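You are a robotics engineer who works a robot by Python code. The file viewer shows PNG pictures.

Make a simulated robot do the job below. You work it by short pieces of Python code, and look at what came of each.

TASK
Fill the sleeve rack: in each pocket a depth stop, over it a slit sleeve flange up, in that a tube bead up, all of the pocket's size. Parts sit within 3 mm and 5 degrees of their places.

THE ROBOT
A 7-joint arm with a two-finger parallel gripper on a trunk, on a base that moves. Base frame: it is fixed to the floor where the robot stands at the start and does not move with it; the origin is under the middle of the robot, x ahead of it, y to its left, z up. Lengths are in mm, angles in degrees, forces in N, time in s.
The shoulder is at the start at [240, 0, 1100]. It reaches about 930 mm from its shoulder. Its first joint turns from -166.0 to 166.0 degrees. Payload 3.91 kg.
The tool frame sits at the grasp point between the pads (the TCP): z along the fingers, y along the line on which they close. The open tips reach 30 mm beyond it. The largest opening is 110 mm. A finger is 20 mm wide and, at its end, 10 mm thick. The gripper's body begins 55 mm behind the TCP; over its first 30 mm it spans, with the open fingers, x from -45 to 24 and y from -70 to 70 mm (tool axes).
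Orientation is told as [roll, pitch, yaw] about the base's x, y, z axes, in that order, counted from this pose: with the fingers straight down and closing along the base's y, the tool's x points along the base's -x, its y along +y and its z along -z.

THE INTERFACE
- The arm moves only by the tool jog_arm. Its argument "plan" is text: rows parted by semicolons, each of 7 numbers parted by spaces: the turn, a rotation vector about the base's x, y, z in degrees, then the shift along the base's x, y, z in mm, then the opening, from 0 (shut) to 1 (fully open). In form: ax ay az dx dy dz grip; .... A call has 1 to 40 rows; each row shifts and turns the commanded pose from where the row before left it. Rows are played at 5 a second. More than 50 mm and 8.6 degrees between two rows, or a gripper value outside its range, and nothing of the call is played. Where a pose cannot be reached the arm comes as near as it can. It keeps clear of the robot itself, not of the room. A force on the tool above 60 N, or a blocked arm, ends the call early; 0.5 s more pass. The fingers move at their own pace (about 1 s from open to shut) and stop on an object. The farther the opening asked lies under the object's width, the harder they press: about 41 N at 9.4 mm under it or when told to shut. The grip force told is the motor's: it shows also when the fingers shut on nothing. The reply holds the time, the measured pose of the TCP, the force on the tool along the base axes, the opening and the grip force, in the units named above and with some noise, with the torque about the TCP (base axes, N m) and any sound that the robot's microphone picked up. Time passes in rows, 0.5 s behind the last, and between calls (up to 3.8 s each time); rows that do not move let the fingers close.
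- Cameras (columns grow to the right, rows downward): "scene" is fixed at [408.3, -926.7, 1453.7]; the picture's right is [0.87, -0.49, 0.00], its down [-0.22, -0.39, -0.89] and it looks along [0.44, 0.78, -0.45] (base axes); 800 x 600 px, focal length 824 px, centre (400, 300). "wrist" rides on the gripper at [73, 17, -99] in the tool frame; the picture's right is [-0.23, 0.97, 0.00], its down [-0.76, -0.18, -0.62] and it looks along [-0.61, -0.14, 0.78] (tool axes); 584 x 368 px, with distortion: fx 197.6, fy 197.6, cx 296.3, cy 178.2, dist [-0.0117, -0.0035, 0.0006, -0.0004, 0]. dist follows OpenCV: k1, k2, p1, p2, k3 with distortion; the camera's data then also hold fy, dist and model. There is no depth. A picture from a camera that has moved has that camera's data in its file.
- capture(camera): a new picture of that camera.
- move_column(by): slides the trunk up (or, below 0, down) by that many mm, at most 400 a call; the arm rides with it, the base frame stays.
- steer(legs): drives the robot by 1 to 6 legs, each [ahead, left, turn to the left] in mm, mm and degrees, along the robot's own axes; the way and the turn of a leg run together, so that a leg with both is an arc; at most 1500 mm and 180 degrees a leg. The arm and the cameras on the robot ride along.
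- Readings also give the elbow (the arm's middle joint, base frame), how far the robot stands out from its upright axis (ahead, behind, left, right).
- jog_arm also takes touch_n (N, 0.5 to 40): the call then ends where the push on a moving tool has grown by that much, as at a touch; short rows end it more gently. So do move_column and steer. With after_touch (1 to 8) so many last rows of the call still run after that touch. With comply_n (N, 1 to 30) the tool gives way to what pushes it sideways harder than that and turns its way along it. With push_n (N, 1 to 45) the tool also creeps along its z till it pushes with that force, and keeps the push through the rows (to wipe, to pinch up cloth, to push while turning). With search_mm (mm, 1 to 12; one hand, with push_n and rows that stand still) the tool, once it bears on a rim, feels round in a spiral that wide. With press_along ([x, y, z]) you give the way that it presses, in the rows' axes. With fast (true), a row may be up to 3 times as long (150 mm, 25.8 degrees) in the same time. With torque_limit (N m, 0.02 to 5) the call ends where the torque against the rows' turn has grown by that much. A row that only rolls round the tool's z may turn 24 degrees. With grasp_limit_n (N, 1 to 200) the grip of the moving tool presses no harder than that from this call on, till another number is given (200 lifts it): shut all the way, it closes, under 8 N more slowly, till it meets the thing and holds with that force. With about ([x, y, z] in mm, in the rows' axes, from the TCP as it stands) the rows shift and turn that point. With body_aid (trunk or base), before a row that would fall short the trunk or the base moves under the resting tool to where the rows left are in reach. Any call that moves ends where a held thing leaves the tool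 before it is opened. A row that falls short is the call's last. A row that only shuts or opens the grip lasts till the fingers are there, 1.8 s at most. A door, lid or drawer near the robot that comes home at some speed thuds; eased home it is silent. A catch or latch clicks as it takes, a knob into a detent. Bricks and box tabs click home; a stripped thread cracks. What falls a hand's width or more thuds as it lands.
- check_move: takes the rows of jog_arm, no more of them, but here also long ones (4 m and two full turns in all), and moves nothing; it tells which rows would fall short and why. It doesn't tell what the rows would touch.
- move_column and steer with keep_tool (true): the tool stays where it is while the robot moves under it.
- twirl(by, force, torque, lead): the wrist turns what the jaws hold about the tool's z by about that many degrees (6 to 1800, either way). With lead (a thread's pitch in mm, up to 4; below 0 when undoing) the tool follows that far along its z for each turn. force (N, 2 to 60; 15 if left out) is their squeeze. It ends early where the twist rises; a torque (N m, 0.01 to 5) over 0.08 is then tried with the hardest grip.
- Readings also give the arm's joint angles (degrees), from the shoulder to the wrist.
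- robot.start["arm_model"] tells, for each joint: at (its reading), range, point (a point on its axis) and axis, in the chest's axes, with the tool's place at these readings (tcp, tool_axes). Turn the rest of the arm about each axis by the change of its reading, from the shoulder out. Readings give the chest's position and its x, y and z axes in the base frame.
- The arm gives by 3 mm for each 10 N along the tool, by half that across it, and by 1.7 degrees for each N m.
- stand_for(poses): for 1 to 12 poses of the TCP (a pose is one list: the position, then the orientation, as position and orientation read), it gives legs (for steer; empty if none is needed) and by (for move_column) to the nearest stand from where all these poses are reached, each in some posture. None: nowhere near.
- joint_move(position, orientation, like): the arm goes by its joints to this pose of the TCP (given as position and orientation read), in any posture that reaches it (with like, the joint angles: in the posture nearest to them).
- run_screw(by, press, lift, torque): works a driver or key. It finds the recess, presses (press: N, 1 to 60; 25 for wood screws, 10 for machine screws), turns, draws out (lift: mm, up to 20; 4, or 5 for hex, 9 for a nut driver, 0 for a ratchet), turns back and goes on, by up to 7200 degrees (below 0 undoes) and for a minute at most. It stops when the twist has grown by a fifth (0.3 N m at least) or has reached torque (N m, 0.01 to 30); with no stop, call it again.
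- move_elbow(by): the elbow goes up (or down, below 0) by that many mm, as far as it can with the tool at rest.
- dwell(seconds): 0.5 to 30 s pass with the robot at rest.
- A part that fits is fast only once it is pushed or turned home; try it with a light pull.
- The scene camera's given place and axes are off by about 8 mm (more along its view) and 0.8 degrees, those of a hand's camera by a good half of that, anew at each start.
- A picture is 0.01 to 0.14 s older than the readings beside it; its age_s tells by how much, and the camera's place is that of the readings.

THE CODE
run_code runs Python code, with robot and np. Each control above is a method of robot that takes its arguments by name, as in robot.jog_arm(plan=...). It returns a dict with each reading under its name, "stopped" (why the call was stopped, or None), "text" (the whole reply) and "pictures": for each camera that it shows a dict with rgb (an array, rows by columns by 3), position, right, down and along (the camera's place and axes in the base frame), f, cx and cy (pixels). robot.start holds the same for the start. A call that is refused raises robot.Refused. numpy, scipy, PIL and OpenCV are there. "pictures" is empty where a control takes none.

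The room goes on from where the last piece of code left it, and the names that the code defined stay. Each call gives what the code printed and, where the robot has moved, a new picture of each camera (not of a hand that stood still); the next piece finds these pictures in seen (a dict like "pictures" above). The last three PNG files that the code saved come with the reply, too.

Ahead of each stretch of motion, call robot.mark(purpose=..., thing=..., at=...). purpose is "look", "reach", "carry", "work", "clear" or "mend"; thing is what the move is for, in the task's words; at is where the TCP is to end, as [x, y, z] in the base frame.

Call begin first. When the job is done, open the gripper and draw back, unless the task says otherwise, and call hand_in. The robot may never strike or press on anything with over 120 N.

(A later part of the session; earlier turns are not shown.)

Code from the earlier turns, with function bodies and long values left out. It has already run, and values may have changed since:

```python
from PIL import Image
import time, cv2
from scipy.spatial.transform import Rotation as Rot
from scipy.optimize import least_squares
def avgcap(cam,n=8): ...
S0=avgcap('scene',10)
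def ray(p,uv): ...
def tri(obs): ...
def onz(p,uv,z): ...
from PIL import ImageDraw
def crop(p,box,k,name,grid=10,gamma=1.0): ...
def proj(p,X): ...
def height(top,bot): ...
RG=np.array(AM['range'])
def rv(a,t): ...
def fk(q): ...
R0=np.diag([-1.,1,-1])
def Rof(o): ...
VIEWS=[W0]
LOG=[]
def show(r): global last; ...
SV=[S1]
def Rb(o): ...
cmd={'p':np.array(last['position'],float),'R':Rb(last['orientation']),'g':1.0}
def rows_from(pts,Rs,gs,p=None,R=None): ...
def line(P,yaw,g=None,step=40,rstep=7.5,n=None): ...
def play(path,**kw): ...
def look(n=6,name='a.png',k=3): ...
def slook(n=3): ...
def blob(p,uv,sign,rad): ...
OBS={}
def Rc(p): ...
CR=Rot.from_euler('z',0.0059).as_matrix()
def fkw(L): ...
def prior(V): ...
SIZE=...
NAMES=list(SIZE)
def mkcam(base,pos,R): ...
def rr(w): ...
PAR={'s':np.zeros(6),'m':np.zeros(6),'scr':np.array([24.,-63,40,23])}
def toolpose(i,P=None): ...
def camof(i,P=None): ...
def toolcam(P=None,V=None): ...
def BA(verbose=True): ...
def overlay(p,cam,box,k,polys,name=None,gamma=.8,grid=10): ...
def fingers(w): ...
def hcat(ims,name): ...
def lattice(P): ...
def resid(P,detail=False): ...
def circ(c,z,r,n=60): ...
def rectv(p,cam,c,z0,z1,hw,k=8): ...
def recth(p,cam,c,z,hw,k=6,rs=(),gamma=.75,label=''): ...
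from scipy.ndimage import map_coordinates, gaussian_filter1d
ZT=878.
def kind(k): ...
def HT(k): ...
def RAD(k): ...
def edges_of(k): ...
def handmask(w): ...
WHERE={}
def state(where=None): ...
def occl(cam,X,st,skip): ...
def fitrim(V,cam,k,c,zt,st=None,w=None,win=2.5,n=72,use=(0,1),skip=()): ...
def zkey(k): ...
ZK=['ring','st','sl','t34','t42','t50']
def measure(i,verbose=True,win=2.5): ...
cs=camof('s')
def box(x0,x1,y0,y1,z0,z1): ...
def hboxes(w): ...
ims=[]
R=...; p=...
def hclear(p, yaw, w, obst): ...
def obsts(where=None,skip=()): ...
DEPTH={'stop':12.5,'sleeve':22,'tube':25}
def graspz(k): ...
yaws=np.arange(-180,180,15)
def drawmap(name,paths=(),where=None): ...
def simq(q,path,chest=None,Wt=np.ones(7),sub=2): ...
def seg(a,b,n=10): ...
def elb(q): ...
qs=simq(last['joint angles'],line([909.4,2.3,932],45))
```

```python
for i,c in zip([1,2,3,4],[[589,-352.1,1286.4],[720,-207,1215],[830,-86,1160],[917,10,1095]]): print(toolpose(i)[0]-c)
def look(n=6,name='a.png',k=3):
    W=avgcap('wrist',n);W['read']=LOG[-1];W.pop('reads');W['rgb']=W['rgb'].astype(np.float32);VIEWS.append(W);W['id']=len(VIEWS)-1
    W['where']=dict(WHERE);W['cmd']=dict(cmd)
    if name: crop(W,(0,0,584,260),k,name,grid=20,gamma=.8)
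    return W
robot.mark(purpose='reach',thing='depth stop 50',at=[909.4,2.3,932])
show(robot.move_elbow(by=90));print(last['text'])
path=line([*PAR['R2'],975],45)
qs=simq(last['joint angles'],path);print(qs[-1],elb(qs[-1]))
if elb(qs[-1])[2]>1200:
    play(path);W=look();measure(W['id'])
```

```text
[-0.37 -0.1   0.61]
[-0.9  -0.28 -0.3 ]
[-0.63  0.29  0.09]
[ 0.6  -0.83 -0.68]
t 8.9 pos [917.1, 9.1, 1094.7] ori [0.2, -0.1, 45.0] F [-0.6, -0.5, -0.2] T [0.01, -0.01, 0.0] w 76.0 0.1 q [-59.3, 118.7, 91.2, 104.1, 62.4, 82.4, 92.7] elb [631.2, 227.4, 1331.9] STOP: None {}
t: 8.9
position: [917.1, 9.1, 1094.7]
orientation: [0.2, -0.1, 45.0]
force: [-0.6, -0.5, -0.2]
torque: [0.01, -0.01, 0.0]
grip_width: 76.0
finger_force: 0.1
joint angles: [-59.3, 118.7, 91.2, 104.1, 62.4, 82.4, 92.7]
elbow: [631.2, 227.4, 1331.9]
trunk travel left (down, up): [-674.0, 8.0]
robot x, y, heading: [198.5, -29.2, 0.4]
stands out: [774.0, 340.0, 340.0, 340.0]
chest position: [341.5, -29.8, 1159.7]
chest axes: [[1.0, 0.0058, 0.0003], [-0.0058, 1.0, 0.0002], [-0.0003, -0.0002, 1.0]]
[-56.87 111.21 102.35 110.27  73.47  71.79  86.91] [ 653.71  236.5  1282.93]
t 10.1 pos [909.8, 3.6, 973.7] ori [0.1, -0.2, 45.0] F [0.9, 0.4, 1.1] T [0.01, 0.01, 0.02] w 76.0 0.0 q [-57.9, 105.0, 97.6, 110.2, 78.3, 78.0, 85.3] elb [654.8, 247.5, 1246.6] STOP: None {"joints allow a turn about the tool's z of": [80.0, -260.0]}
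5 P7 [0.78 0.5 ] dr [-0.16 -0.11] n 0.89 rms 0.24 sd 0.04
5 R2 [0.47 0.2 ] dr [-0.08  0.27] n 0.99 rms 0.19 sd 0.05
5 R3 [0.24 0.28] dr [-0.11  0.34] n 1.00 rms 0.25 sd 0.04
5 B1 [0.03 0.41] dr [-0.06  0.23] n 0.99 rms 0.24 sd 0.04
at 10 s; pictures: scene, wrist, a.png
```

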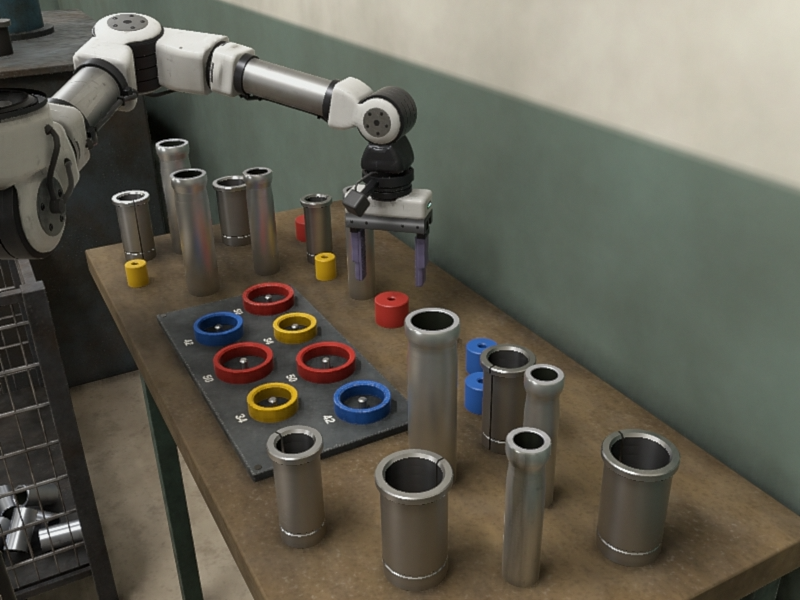

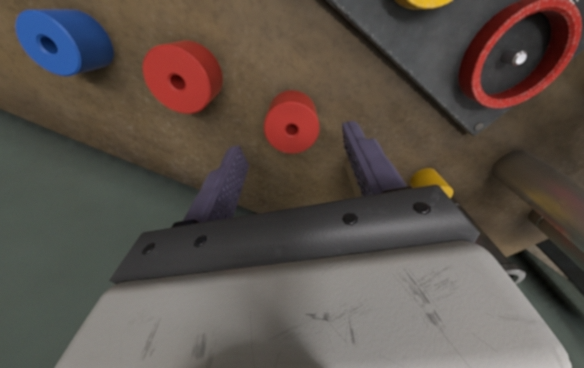

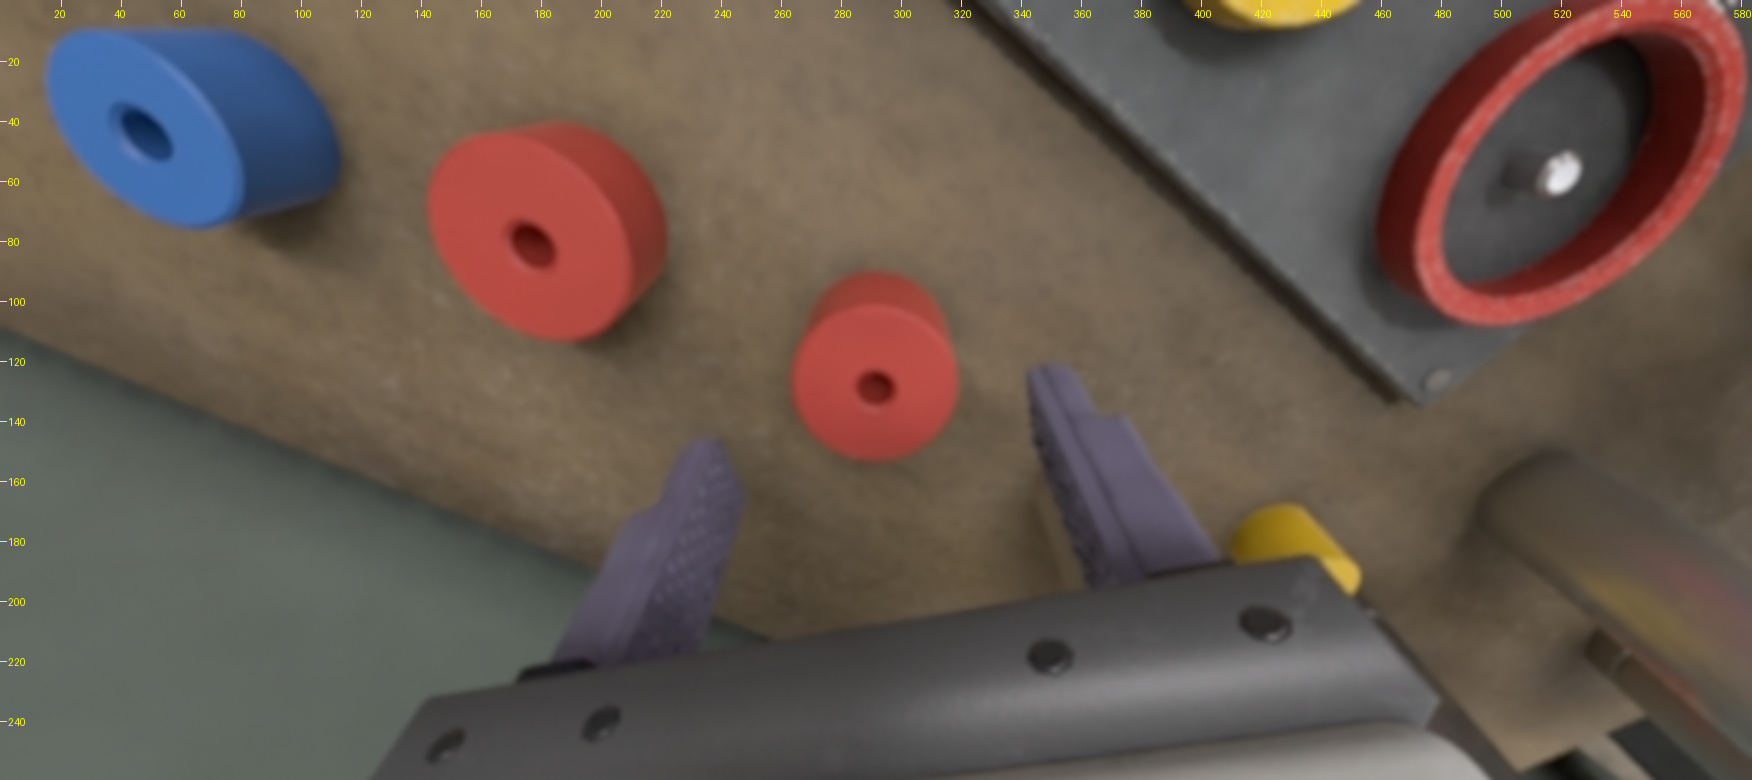

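```python
sd=BA(False)
for k in ['s','m','lat','R2']+ZK: print(k,PAR[k],sd[k])
def offs(W): return toolpose(W['id'])[0]-W['cmd']['p']
print('offs',offs(W),Rot.from_matrix(toolpose(W['id'])[1]@R0).as_euler('xyz',degrees=True))
def cat(*ps): return [sum((list(p[i]) for p in ps),[]) for i in range(3)]
def spath(wps,yaw,g=None,rad=40,vmax=46,acc=14,v0=6,v1=4,ys=(0.15,0.85),gs=0.,start=None):
    # smooth path through way points; rows at 5 Hz
    st=start or cmd
    P=[np.array(st['p'],float)]+[np.array(w,float) for w in wps];D=[P[0]]
    rads=rad if not np.isscalar(rad) else [rad]*(len(P)-2)
    for i in range(1,len(P)-1):
        a,b=P[i-1]-P[i],P[i+1]-P[i];la,lb=np.linalg.norm(a),np.linalg.norm(b)
        A=P[i]+a/la*min(rads[i-1],la*(1 if i==1 else .5));B=P[i]+b/lb*min(rads[i-1],lb*(1 if i==len(P)-2 else .5))
        D+=[(1-t)**2*A+2*t*(1-t)*P[i]+t*t*B for t in np.linspace(0,1,15)]
    D=np.array(D+[P[-1]]);S=np.r_[0,np.cumsum(np.linalg.norm(np.diff(D,axis=0),axis=1)+1e-9)];L=S[-1]
    s=np.linspace(0,L,max(20,int(L)));X=np.stack([np.interp(s,S,D[:,j]) for j in range(3)],1);ds=s[1]
    e0=st['R'].as_euler('xyz',degrees=True);dy=yaw-e0[2]
    u=np.clip((s/L-ys[0])/(ys[1]-ys[0]),0,1);U=.5*u+.5*u*u*(3-2*u)
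    Xs=gaussian_filter1d(np.gradient(X,ds,axis=0),4,axis=0,mode='nearest');kap=np.linalg.norm(np.gradient(Xs,ds,axis=0),axis=1)
    v=np.minimum(vmax,np.sqrt(1.5*acc/(kap+1e-9)));v=np.minimum(v,7.8/(np.abs(np.gradient(U*dy,ds))+1e-9));v[0]=min(v[0],v0);v[-1]=min(v[-1],v1)
    for i in range(1,len(v)): v[i]=min(v[i],np.sqrt(v[i-1]**2+2*acc*ds))
    for i in range(len(v)-2,-1,-1): v[i]=min(v[i],np.sqrt(v[i+1]**2+2*acc*.7*ds))
    T=np.r_[0,np.cumsum(ds*2/(v[1:]+v[:-1]))];n=int(np.ceil(T[-1]));si=np.interp(np.arange(1,n+1)/n*T[-1],T,s)
    pts=[np.array([np.interp(x,s,X[:,j]) for j in range(3)]) for x in si];Ui=np.interp(si,s,U)
    return [pts,[Rb([e0[0]*(1-w),e0[1]*(1-w),e0[2]+dy*w]) for w in Ui],[st['g'] if (g is None or x/L<gs) else g for x in si]]
def hold(path,g,n=1): return [[path[0][-1]]*n,[path[1][-1]]*n,[g]*n]
def endof(path): return dict(p=path[0][-1],R=path[1][-1],g=path[2][-1])
OFF=offs(W)
k='R2';tgt=np.array([*PAR[k],graspz(k)])-OFF
pa=spath([tgt],45);pa=cat(pa,hold(pa,0.));print(rows_from(*pa))
play(pa);WHERE[k]='hand';W=look()
```

```text
cost 29.63439011058622 279 119
s [  0.36  -0.54 -10.28   0.    -0.17   1.05] [1.08 1.04 0.77 0.03 0.06 0.07]
m [ 0.37  3.35 -3.79 -0.51  0.13  0.15] [0.45 0.19 0.45 0.07 0.06 0.07]
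lat [673.75 -31.6    1.03 105.17  92.15] [0.48 0.42 0.08 0.15 0.19]
R2 [909.66   2.39] [0.53 0.48]
ring [908.31] [0.62]
st [914.2] [0.62]
sl [988.13] [0.62]
t34 [1028.48] [0.59]
t42 [1048.43] [0.63]
t50 [1068.54] [0.56]
offs [-0.17  0.69 -1.  ] [ 0.06 -0.1  45.03]
0.000 0.000 0.000 0.081 -0.118 -8.776 0.691; 0.000 0.000 0.000 0.144 -0.209 -15.547 0.691; 0.000 0.000 0.000 0.109 -0.159 -11.792 0.691; 0.000 0.000 0.000 0.055 -0.081 -5.990 0.691; 0.000 0.000 0.000 0.000 0.000 0.000 0.000
t 12.6 pos [910.2, 1.3, 933.5] ori [0.1, 0.0, 45.1] F [0.9, -0.3, 0.6] T [0.0, -0.01, -0.02] w 47.4 40.8 q [-56.7, 102.1, 101.7, 110.1, 82.4, 75.1, 84.1] elb [661.2, 248.5, 1229.6] STOP: None {"joints allow a turn about the tool's z of": [80.0, -260.0]}
at 13 s; pictures: scene, wrist, a.png
```

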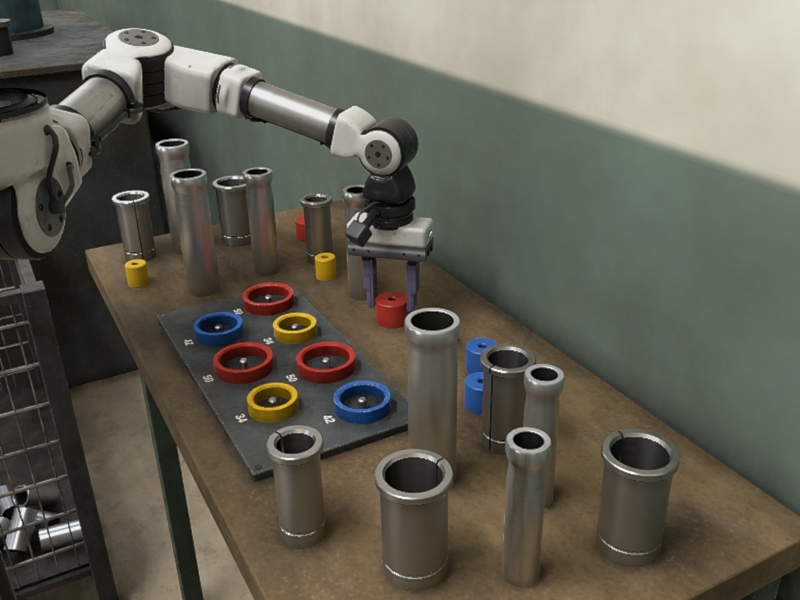

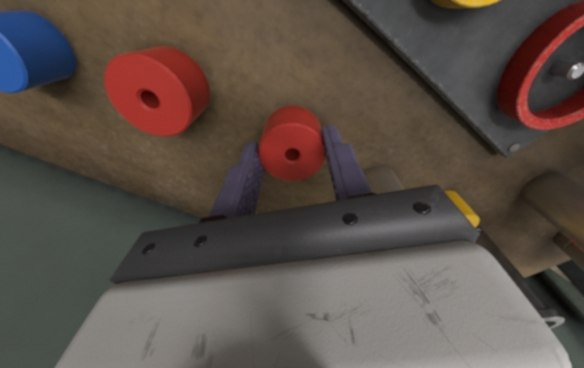

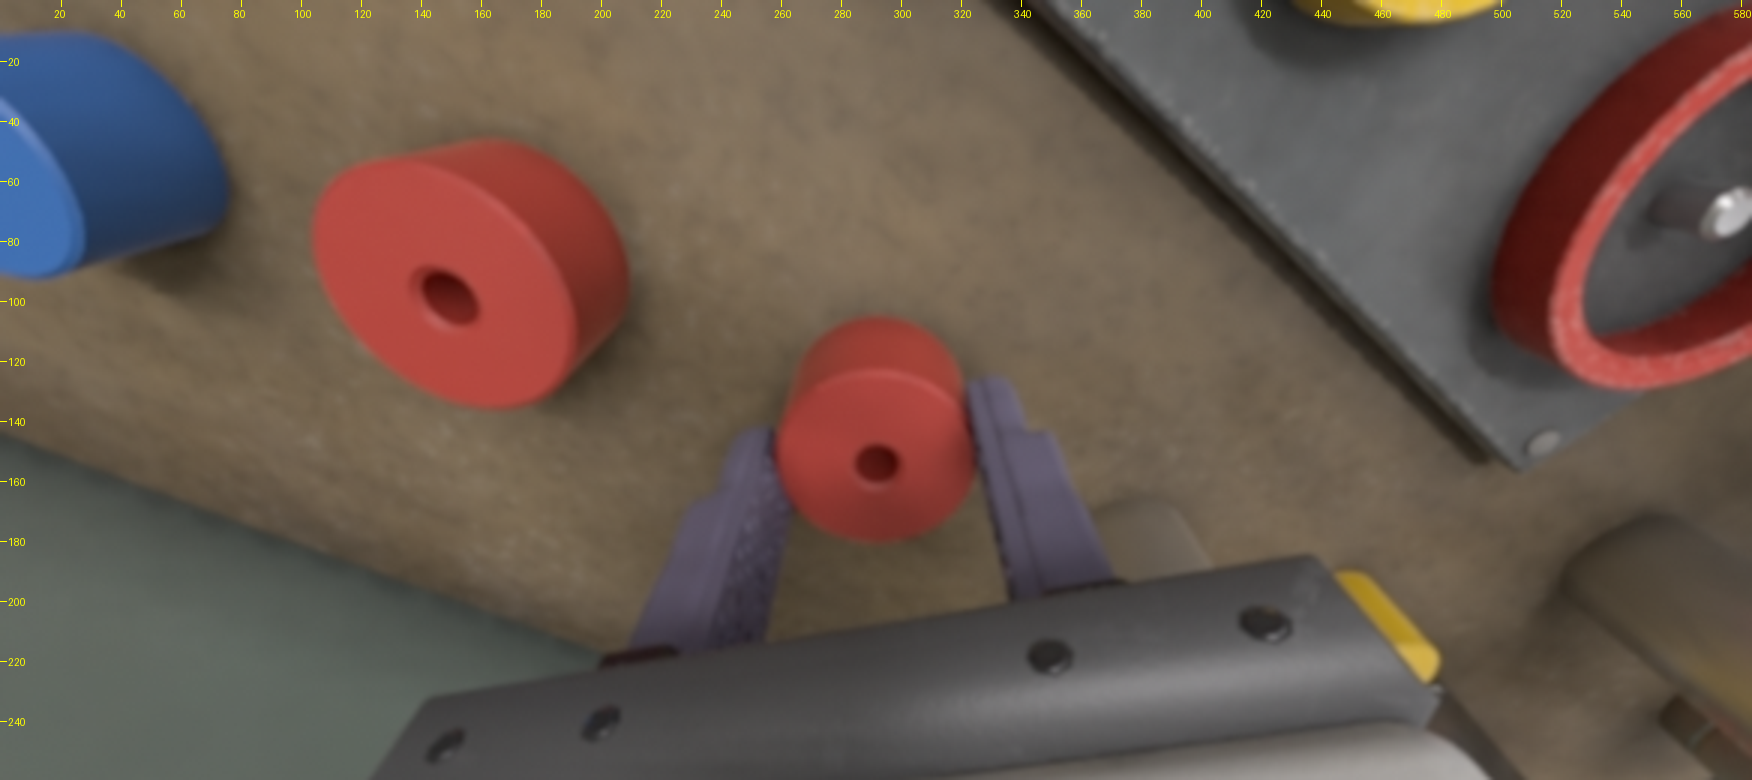

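```python
def handcam(V=None):
    t=toolcam();return mkcam(V or VIEWS[-1],R0@t['position'],R0@Rc(t))
HELD={}
_hm0=handmask;CURH=[None]
def handmask(w):
    m=_hm0(w);H=CURH[0]
    if H:
        k=H['k'];rb=SIZE[k]/2+(5 if k[0]=='S' else 0)
        for r,z0,z1 in((RAD(k)+1.5,H['zt'],H['zt']-15),(rb+1.5,H['zt'],H['zt']-HT(k))):
            P=np.vstack([circ(H['c'],z0,r),circ(H['c'],z1,r)])
            cv2.fillConvexPoly(m,cv2.convexHull(proj(handcam(),P).round().astype(np.int32)),1)
    return m
_meas0=measure
def measure(i,verbose=True,win=2.5):
    CURH[0]=None if i=='s' else VIEWS[i].get('held')
    try: _meas0(i,verbose,win)
    finally: CURH[0]=None
def fitview(W,verbose=False):
    i=W['id'];PAR[('v',i)]=np.zeros(6)
    for it in range(2):
        measure(i,verbose and it==1);ks=[k for (j,k) in OBS if j==i]
        if not ks: break
        X=np.array([[*PAR[k],PAR[zkey(k)][0]] for k in ks]);U=np.array([OBS[(i,k)][0] for k in ks]);sg=np.array([OBS[(i,k)][1] for k in ks])
        def f(x):
            P=dict(PAR);P[('v',i)]=x;return np.r_[((np.atleast_2d(proj(camof(i,P),X))-U)/sg[:,None]).ravel(),x/[.45,.45,.45,.06,.06,.06]]
        PAR[('v',i)]=least_squares(f,np.zeros(6),loss='soft_l1',f_scale=2).x
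    p,R=toolpose(i);print('view',i,ks,'true',p,'ori',Rot.from_matrix(R@R0).as_euler('xyz',degrees=True),'d',PAR[('v',i)],'offs',offs(W))
def inhand(W,k,zt,c=(0,0)):
    f=fitrim(W,handcam(W),k,c,zt,win=3.5);print('in hand',k,f['c'],'zt %.1f'%zt,'dr',f['dr'],'n %.2f rms %.2f'%(f['n'],f['rms']))
    HELD.clear();HELD.update(k=k,c=f['c'],zt=zt);W['held']=dict(HELD);return f
def handview(W,name='b.png',pocket=None,bx=(225,60,365,205),kk=7):
    H=W['held'];k=H['k'];r=SIZE[k]/2;rb=r+(5 if k[0]=='S' else -.4)
    pl=[(x,'lime') for x in circ(H['c'],H['zt'],RAD(k)-.3,30)]+[(x,'cyan') for x in circ(H['c'],H['zt']-HT(k),rb,24)]
    if pocket:
        p,R=toolpose(W['id']);z,ro=(PAR['ring'][0],RAD(pocket)) if k[0]!='T' else (PAR['sl'][0]+10,r+8.5)
        pl+=[(R0@R.T@(x-p),'yellow') for x in circ(PAR[pocket],z,ro,30)]
    return overlay(W,handcam(W),bx,kk,pl,name)
def armclear(q,O):
    pts=fk(q)[2]@CR.T+last['chest position'];S,E,Wr=pts[1],pts[3],pts[5];m=999
    for A,B,ra,rb in((S,E,75,75),(E,Wr,70,52)):
        t=np.linspace(0,1,12)[:,None];X=A+(B-A)*t;r=ra+(rb-ra)*t
        dh=np.maximum(0,np.linalg.norm(X[:,None,:2]-O[None,:,:2],axis=2)-O[:,2]);dz=np.maximum(0,X[:,2:]-O[:,3])
        m=min(m,(np.hypot(dh,dz)-r).min())
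    return m
def check(path,skip=(),w=None,reach=False,start=None):
    ks,O=obsts(skip=skip);st=start or cmd;P=[st['p']]+list(path[0]);Y=np.degrees(np.unwrap([r.as_euler('xyz')[2] for r in [st['R']]+list(path[1])]));best=(999,);bp=(999,)
    for i in range(len(P)-1):
        for t in np.linspace(0,1,6)[1:]:
            p=P[i]+(P[i+1]-P[i])*t;y=Y[i]+(Y[i+1]-Y[i])*t
            ww=w or (2*RAD(HELD['k']) if HELD else path[2][i]*110)
            c=hclear(p,y,ww,O);j=c.argmin();best=min(best,(round(float(c[j]),1),ks[j],i))
            if HELD:
                k=HELD['k'];dh=np.linalg.norm(O[:,:2]-p[:2],axis=1)-O[:,2]-RAD(k);dz=p[2]+HELD['zt']-HT(k)-O[:,3]
                c=np.where((dh>0)&(dz>0),np.hypot(dh,dz),np.maximum(dh,dz));j=c.argmin();bp=min(bp,(round(float(c[j]),1),ks[j],i))
    qs=simq(last['joint angles'],path);_,O=obsts();ac=[armclear(q,O) for q in qs]
    print('rows',len(P)-1,'hand',best,'part',bp,'arm %.0f at %d'%(min(ac),np.argmin(ac)),'q_end',qs[-1].round(),'elb',elb(qs[-1]).round(),'limit margin',np.minimum(qs-RG[:,0],RG[:,1]-qs).min(0).round())
    ok=True
    if reach:
        tx=robot.check_move(plan=rows_from(*path))['text'];print(tx);ok=tx.startswith('every row')
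    return min(best[0],bp[0],min(ac)) if ok else -1
W=VIEWS[-1];k='R2'
inhand(W,k,PAR['st'][0]-toolpose(W['id'])[0][2]);fitview(W,True);inhand(W,k,PAR['st'][0]-toolpose(W['id'])[0][2]);handview(W,'c.png')
def Rz(y): return Rot.from_euler('z',y,degrees=True).as_matrix()[:2,:2]
def over(pk,yaw,zb): return np.array([*(PAR[pk]-Rz(yaw)@HELD['c']),zb+HT(HELD['k'])-HELD['zt']])
T=over('P2',45,921);p=cmd['p']
pa=spath([[p[0],p[1],T[2]+22],[T[0],T[1],T[2]+22],T],45,rad=[35,30])
if check(pa,reach=True)>8:
    robot.mark(purpose='carry',thing='depth stop 50',at=over('P2',45,888).tolist())
    play(pa);W=look();inhand(W,k,HELD['zt']);fitview(W,True);handview(W,pocket='P2')
```

```text
in hand R2 [0.77 0.02] zt -19.4 dr [-0.15  0.3 ] n 0.98 rms 0.37
6 P7 [-0.17  0.01] dr [0.18 0.2 ] n 0.47 rms 0.31 sd 0.11
6 R3 [0.02 0.  ] dr [-0.14  0.31] n 0.99 rms 0.18 sd 0.03
view 6 ['P7', 'R3'] true [910.09   1.12 933.35] ori [ 0.07 -0.03 45.07] d [ 0.08 -0.15 -0.26 -0.   -0.01 -0.02] offs [ 0.25 -0.58  0.45]
in hand R2 [0.62 0.06] zt -19.1 dr [-0.19  0.29] n 0.98 rms 0.37
rows 11 hand (29.7, 'Td', 0) part (12.4, 'P2', 10) arm 71 at 0 q_end [-77. 111.  89. 153.  80.  72.  60.] elb [ 551.  291. 1287.] limit margin [87. 13. 46. -6. 83. 36. 87.]
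would fall short: row 9, 10 (row 9: joint 4 at its end (1 is at the shoulder); short by 25.0 mm and 0.0 degrees; the last pose is in reach with the trunk moved by -150.0 mm; with body_aid the robot looks for a place from which the rows are in reach)
at 13 s; pictures: scene, wrist, c.png
```

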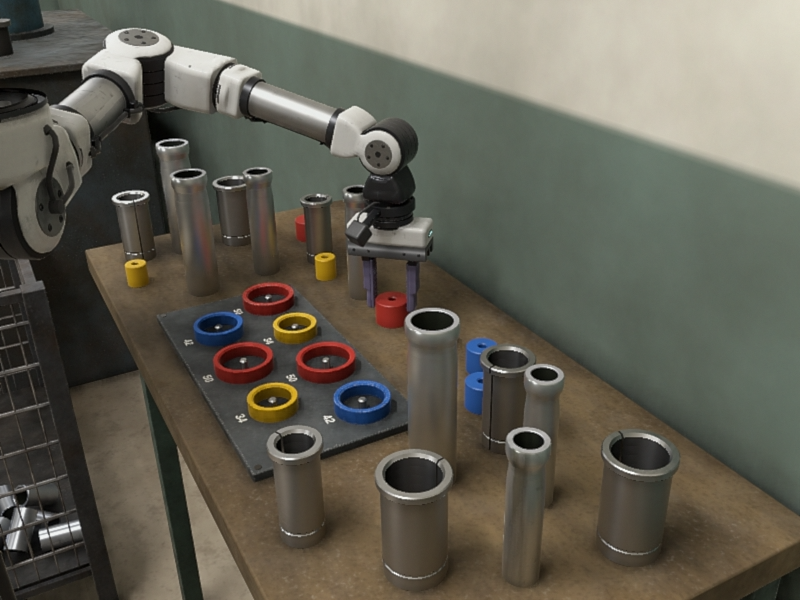

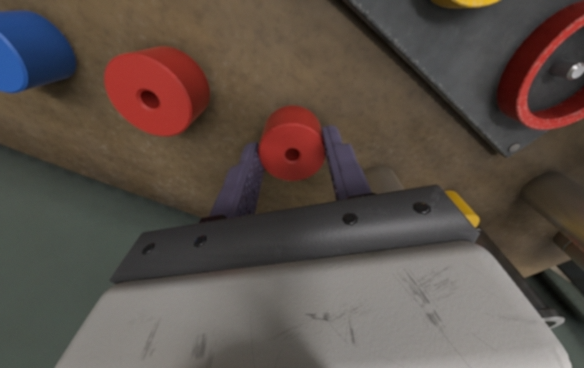

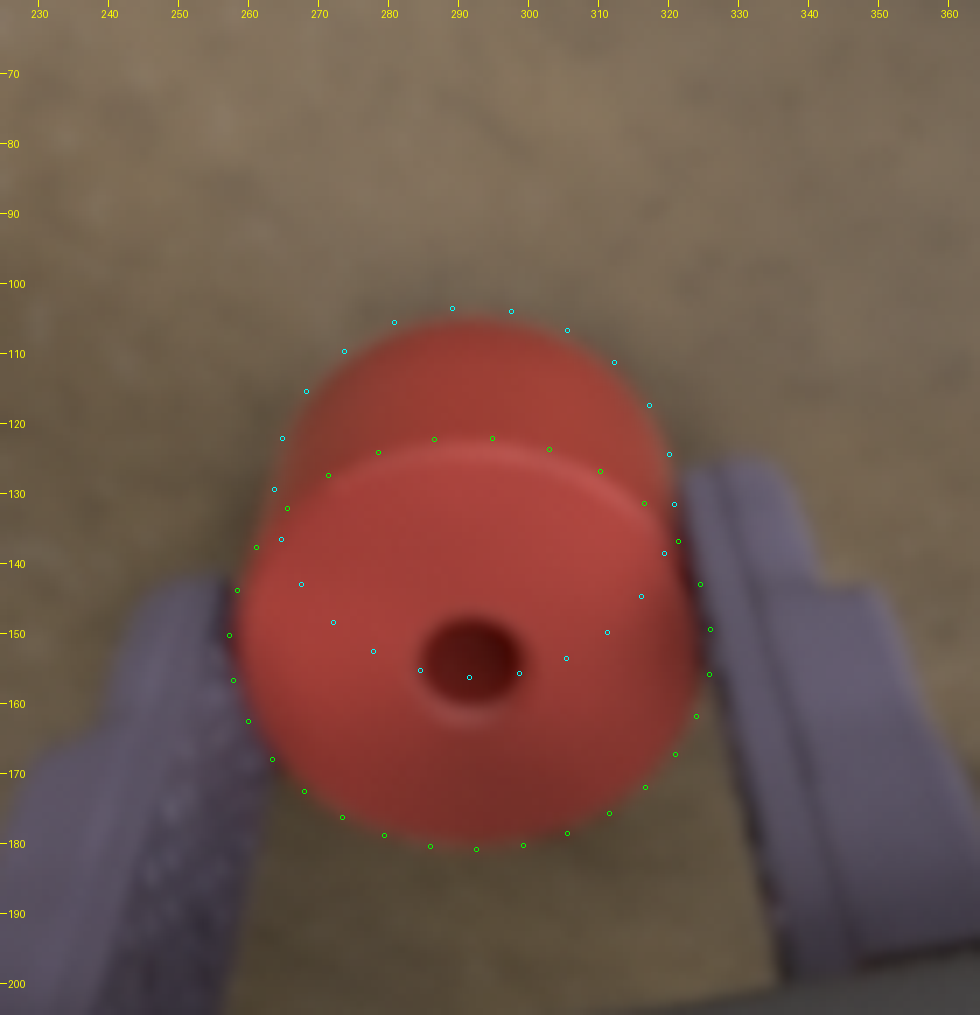

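```python
T=over('P5',45,921);p=cmd['p']
pa=spath([[p[0],p[1],T[2]+22],[T[0],T[1],T[2]+22],T],45,rad=[35,30])
if check(pa,reach=True)>8:
    robot.mark(purpose='carry',thing='depth stop 50',at=over('P5',45,888).tolist())
    play(pa);W=look();inhand(W,k,HELD['zt']);fitview(W,True);handview(W,pocket='P5')
    p,R=toolpose(W['id']);print('err',(p+R@R0@np.array([*HELD['c'],HELD['zt']-36]))-[*PAR['P5'],0])
```

```text
rows 10 hand (29.7, 'Td', 0) part (12.4, 'P5', 9) arm 70 at 0 q_end [-58. 110.  94. 137.  79.  73.  59.] elb [ 648.  242. 1279.] limit margin [104.  13.  46.  10.  83.  36.  87.]
every row is in reach
t 15.1 pos [763.9, -87.3, 975.8] ori [0.1, 0.0, 45.1] F [0.5, 0.6, -0.2] T [0.01, 0.01, 0.05] w 47.4 40.6 q [-58.1, 106.0, 92.1, 137.1, 80.5, 77.0, 57.7] elb [647.8, 249.0, 1258.2] STOP: None {"joints allow a turn about the tool's z of": [110.0, -230.0]}
in hand R2 [0.7  0.05] zt -19.1 dr [-0.19  0.32] n 0.97 rms 0.32
7 P2 [-0.03  0.07] dr [ 0.02 -0.14] n 1.00 rms 0.27 sd 0.03
7 P3 [ 0.01 -0.06] dr [ 0.07 -0.13] n 1.00 rms 0.25 sd 0.05
7 P4 [0.02 0.09] dr [-0.1  -0.05] n 0.92 rms 0.25 sd 0.03
7 P5 [-0.34 -0.09] dr [ 0.13 -0.22] n 0.50 rms 0.30 sd 0.11
7 P6 [0.04 0.24] dr [-0.06 -0.12] n 0.53 rms 0.32 sd 0.15
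7 B1 [ 0.22 -0.11] dr [0.05 0.09] n 1.00 rms 0.21 sd 0.12
7 B2 [-0.24 -0.08] dr [0.06 0.22] n 1.00 rms 0.24 sd 0.08
view 7 ['P2', 'P3', 'P4', 'P5', 'P6', 'B1', 'B2'] true [763.72 -87.22 976.28] ori [ 0.05 -0.04 45.17] d [ 0.17 -0.07 -0.17  0.    0.02  0.11] offs [-0.83 -0.92  0.14]
err [ -0.77  -0.81 921.14]
at 15 s; pictures: scene, wrist, a.png, b.png
```

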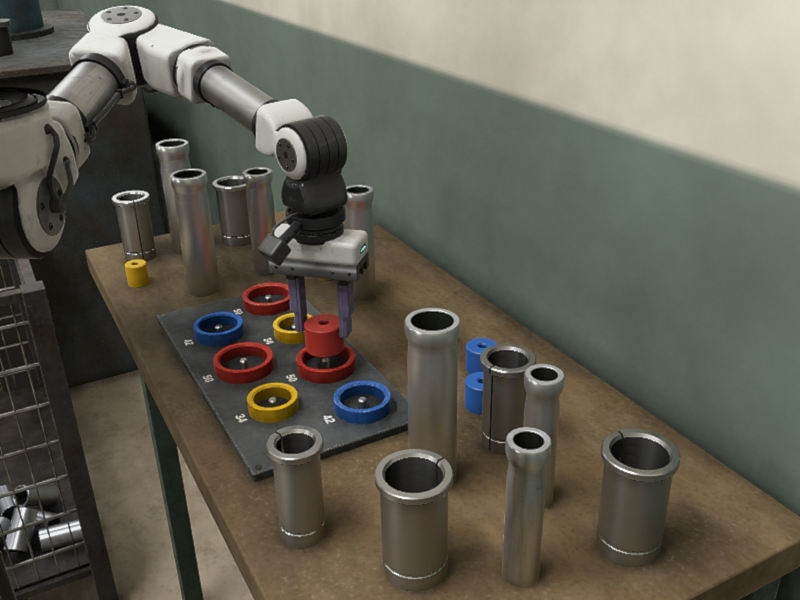

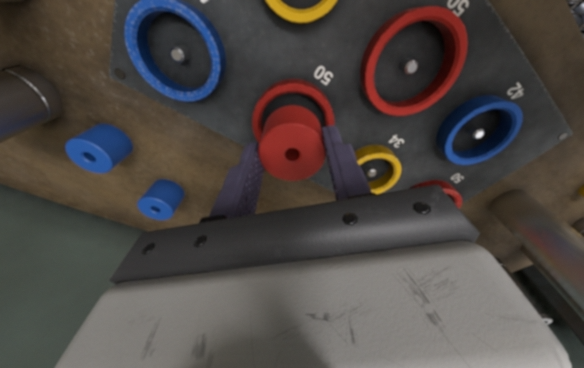

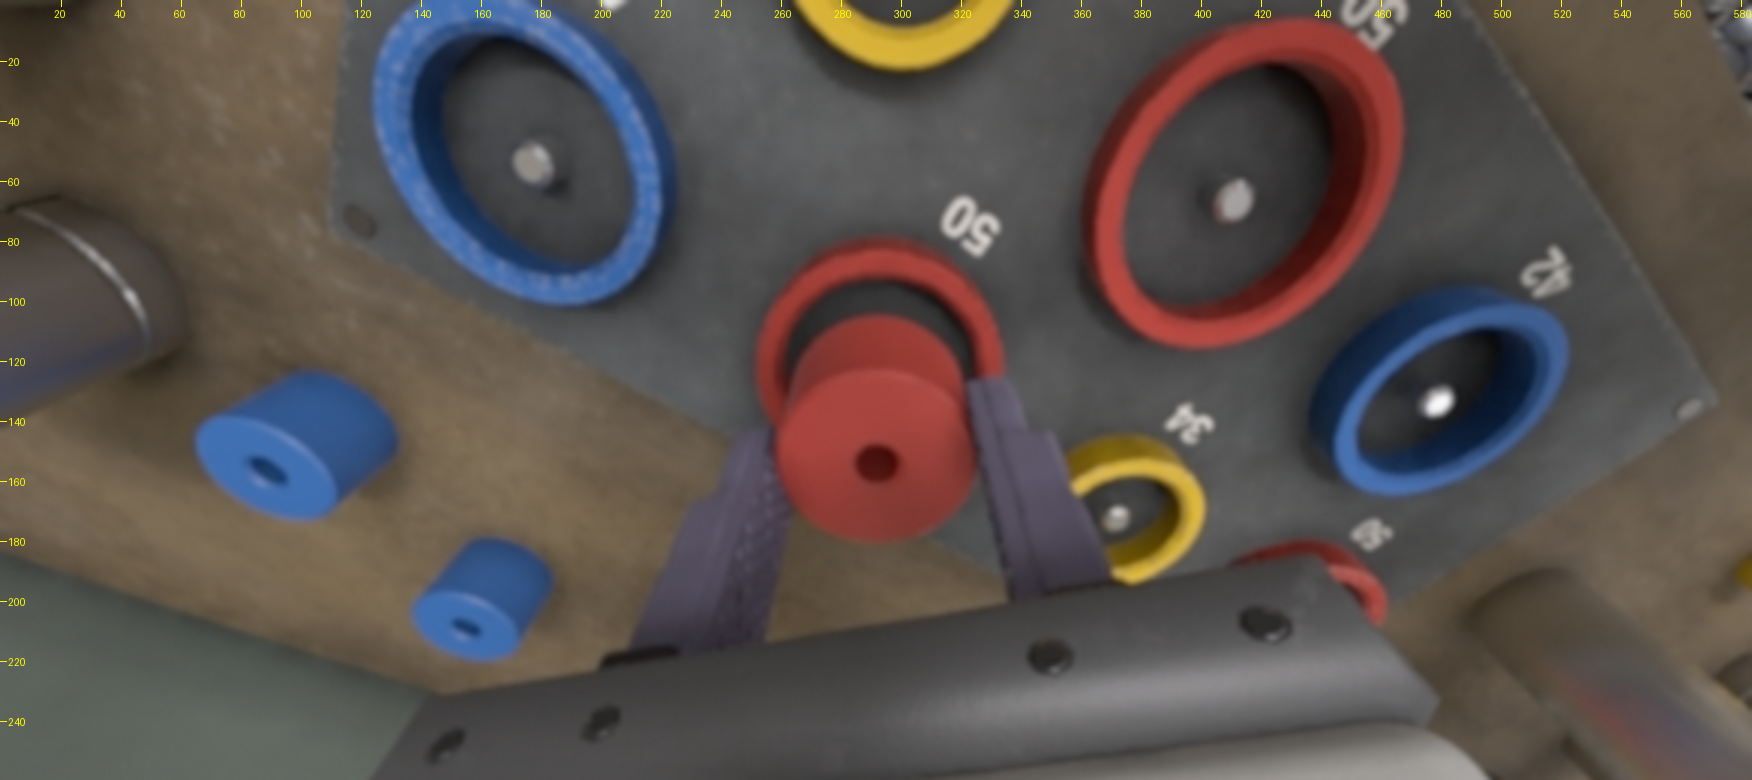

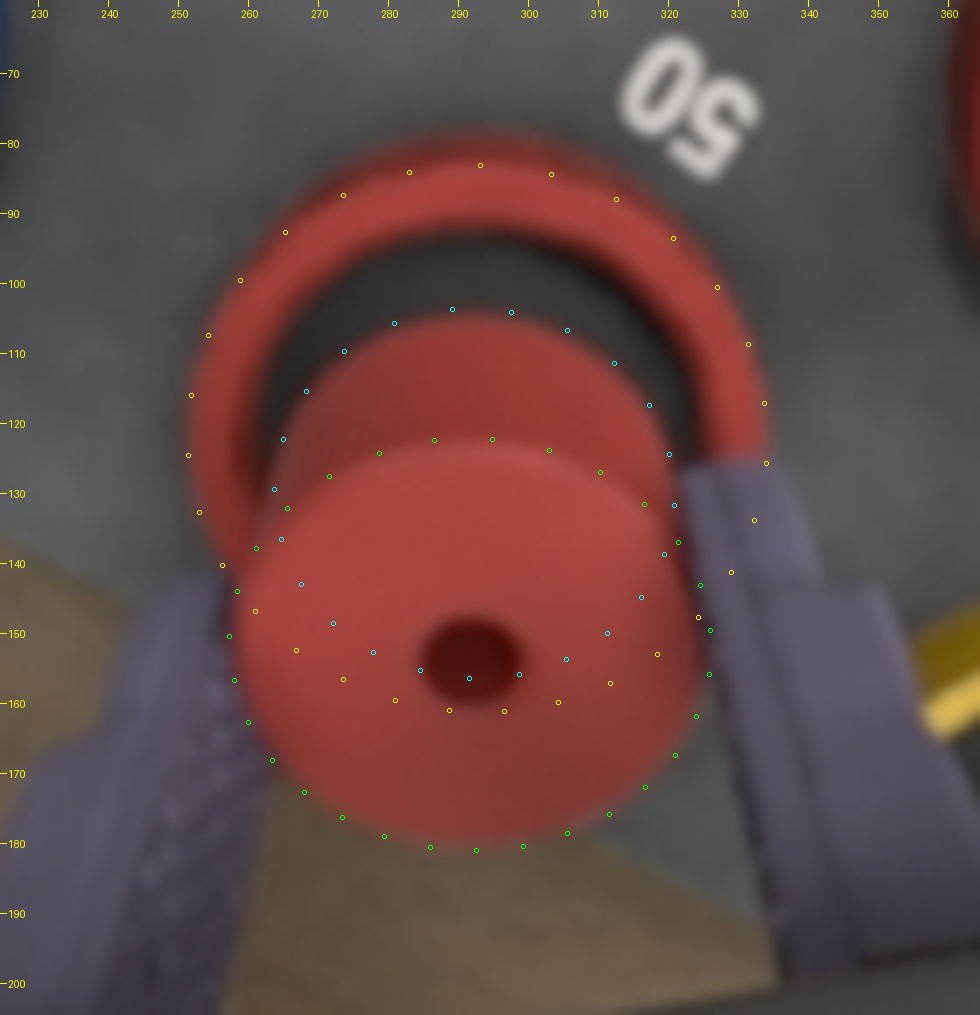

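```python
sd=BA(False);inhand(W,k,PAR['st'][0]-toolpose(6)[0][2])
def parterr(W,pk):
    p,R=toolpose(W['id']);return p+R@R0@np.array([*HELD['c'],HELD['zt']-HT(HELD['k'])])-[*PAR[pk],0]
e=parterr(W,'P5');print(e)
def steps(pts,g=None): return [[np.array(p,float) for p in pts],[cmd['R']]*len(pts),[cmd['g'] if g is None else g]*len(pts)]
p=cmd['p']-[e[0],e[1],0];dz=e[2]-885
pa=steps([p-[0,0,d] for d in np.linspace(0,dz,9)[1:]])
r=play(pa,touch_n=6);W=look();inhand(W,k,HELD['zt']);fitview(W,True);handview(W,pocket='P5');print(parterr(W,'P5'))
```

```text
cost 32.06591041878954 309 131
in hand R2 [0.65 0.06] zt -19.1 dr [-0.2   0.31] n 0.97 rms 0.32
[ -0.77  -0.82 921.25]
t 17.5 pos [765.4, -86.3, 944.7] ori [0.0, 0.0, 45.1] F [-0.4, -0.3, 0.6] T [-0.04, 0.05, -0.02] w 47.4 40.6 q [-57.0, 104.0, 97.3, 137.1, 85.6, 74.9, 56.7] elb [658.8, 245.8, 1241.7] STOP: stopped in row 8: the force on the tool changed by as much as was asked; the commanded pose now lies on the row's line, as far along as the tool got {"joints allow a turn about the tool's z of": [110.0, -230.0], 'stopped in row 8': "the force on the tool changed by as much as was asked; the commanded pose now lies on the row's line, as far along as the tool got"}
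t: 17.5
position: [765.4, -86.3, 944.7]
orientation: [0.0, 0.0, 45.1]
force: [-0.4, -0.3, 0.6]
torque: [-0.04, 0.05, -0.02]
grip_width: 47.4
finger_force: 40.6
joint angles: [-57.0, 104.0, 97.3, 137.1, 85.6, 74.9, 56.7]
elbow: [658.8, 245.8, 1241.7]
joints allow a turn about the tool's z of: [110.0, -230.0]
trunk travel left (down, up): [-674.0, 8.0]
robot x, y, heading: [198.5, -29.2, 0.4]
stands out: [620.0, 340.0, 347.0, 340.0]
chest position: [340.3, -29.0, 1159.2]
chest axes: [[1.0, 0.0059, 0.0002], [-0.0059, 1.0, 0.0], [-0.0002, 0.0, 1.0]]
stopped in row 8: the force on the tool changed by as much as was asked; the commanded pose now lies on the row's line, as far along as the tool got
in hand R2 [0.64 0.12] zt -19.1 dr [-0.    0.34] n 0.92 rms 0.49
code15:60: RuntimeWarning: invalid value encountered in scalar power
  A.append([*E[i],j==0,j==1]);b.append(s[10+m]/sc[i]);wt.append(sc[i]*min(1,g[m]/12)*min(1,np.linalg.norm(Jt[i])*10*rho[i]*2*np.pi/n/2)**.5)
8 P2 [-0.02  0.1 ] dr [-0.11 -0.12] n 0.97 rms 0.27 sd 0.03
8 P3 [ 0.08 -0.06] dr [ 0.05 -0.15] n 1.00 rms 0.27 sd 0.05
8 P4 [ 0.01 -0.02] dr [-0.12 -0.01] n 0.91 rms 0.31 sd 0.03
8 B1 [ 0.23 -0.14] dr [0.17 0.2 ] n 0.50 rms 0.27 sd 0.26
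8 B2 [-0.06 -0.  ] dr [0.18 0.17] n 1.00 rms 0.30 sd 0.08
view 8 ['P2', 'P3', 'P4', 'B1', 'B2'] true [764.24 -86.01 945.22] ori [ 0.02 -0.04 45.14] d [-0.62 -0.06 -0.21  0.01  0.    0.1 ] offs [-1.16  0.29  0.52]
[ -0.21   0.33 890.12]
at 17 s; pictures: scene, wrist, a.png, b.png
```

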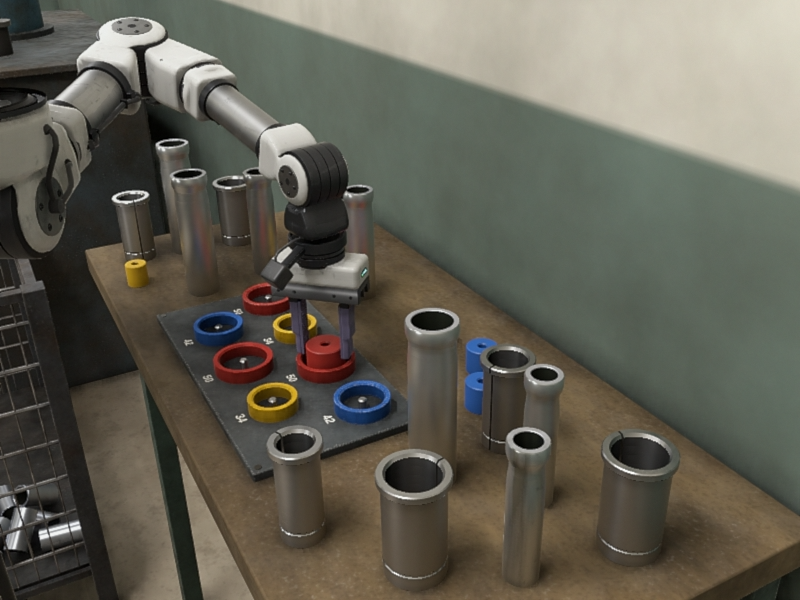

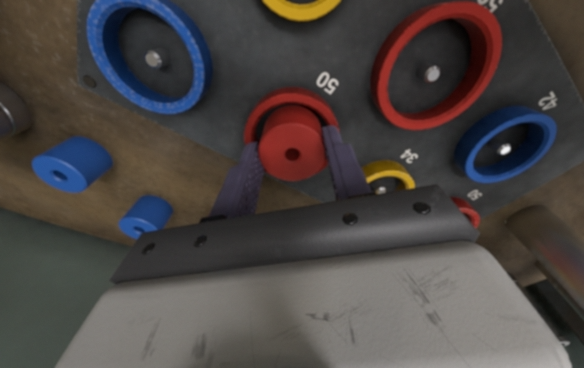

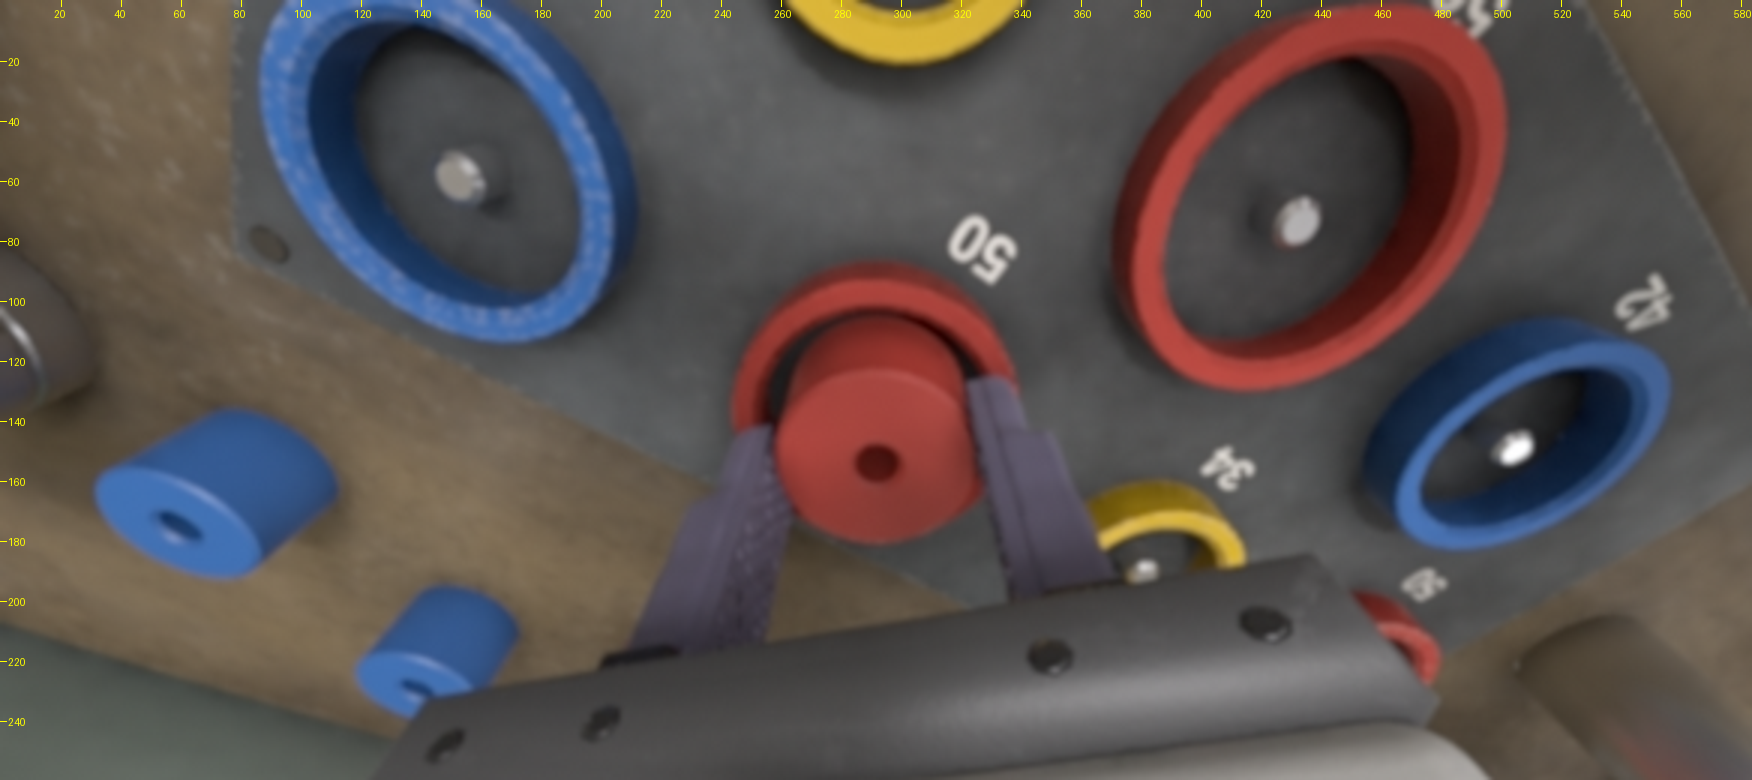

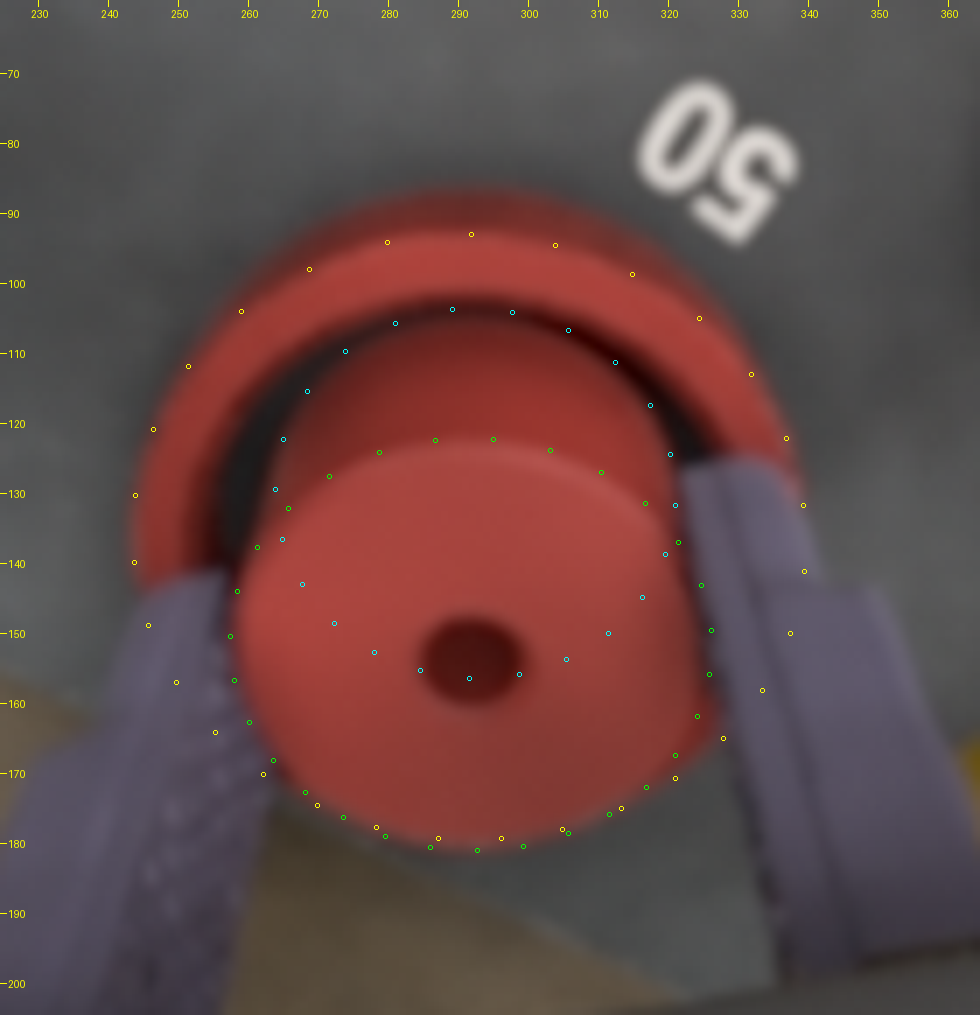

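```python
def patch(i,c,z,hw=14):
    V=S0 if i=='s' else VIEWS[i];a=np.array(recth(V,camof(i),c,z,hw,2)).astype(float).mean(2);a-=a.mean();return a/np.linalg.norm(a)
for pk,vs in (('P5',[7,8,2]),('P3',[7,8,2]),('P1',[2,1]),('P6',[8,3])):
    c=PAR[pk]-[RAD(pk)+14,0];zs=np.arange(884,895,.25)
    print(pk,[ (v,zs[np.argmax([(patch('s',c,z)*patch(v,c,z)).sum() for z in zs])]) for v in vs])
```

```text
P5 [(7, np.float64(890.75)), (8, np.float64(890.75)), (2, np.float64(891.0))]
P3 [(7, np.float64(890.5)), (8, np.float64(890.5)), (2, np.float64(890.25))]
P1 [(2, np.float64(890.25)), (1, np.float64(890.5))]
P6 [(8, np.float64(891.0)), (3, np.float64(890.75))]
at 17 s; pictures: none, as the robot has not moved
```

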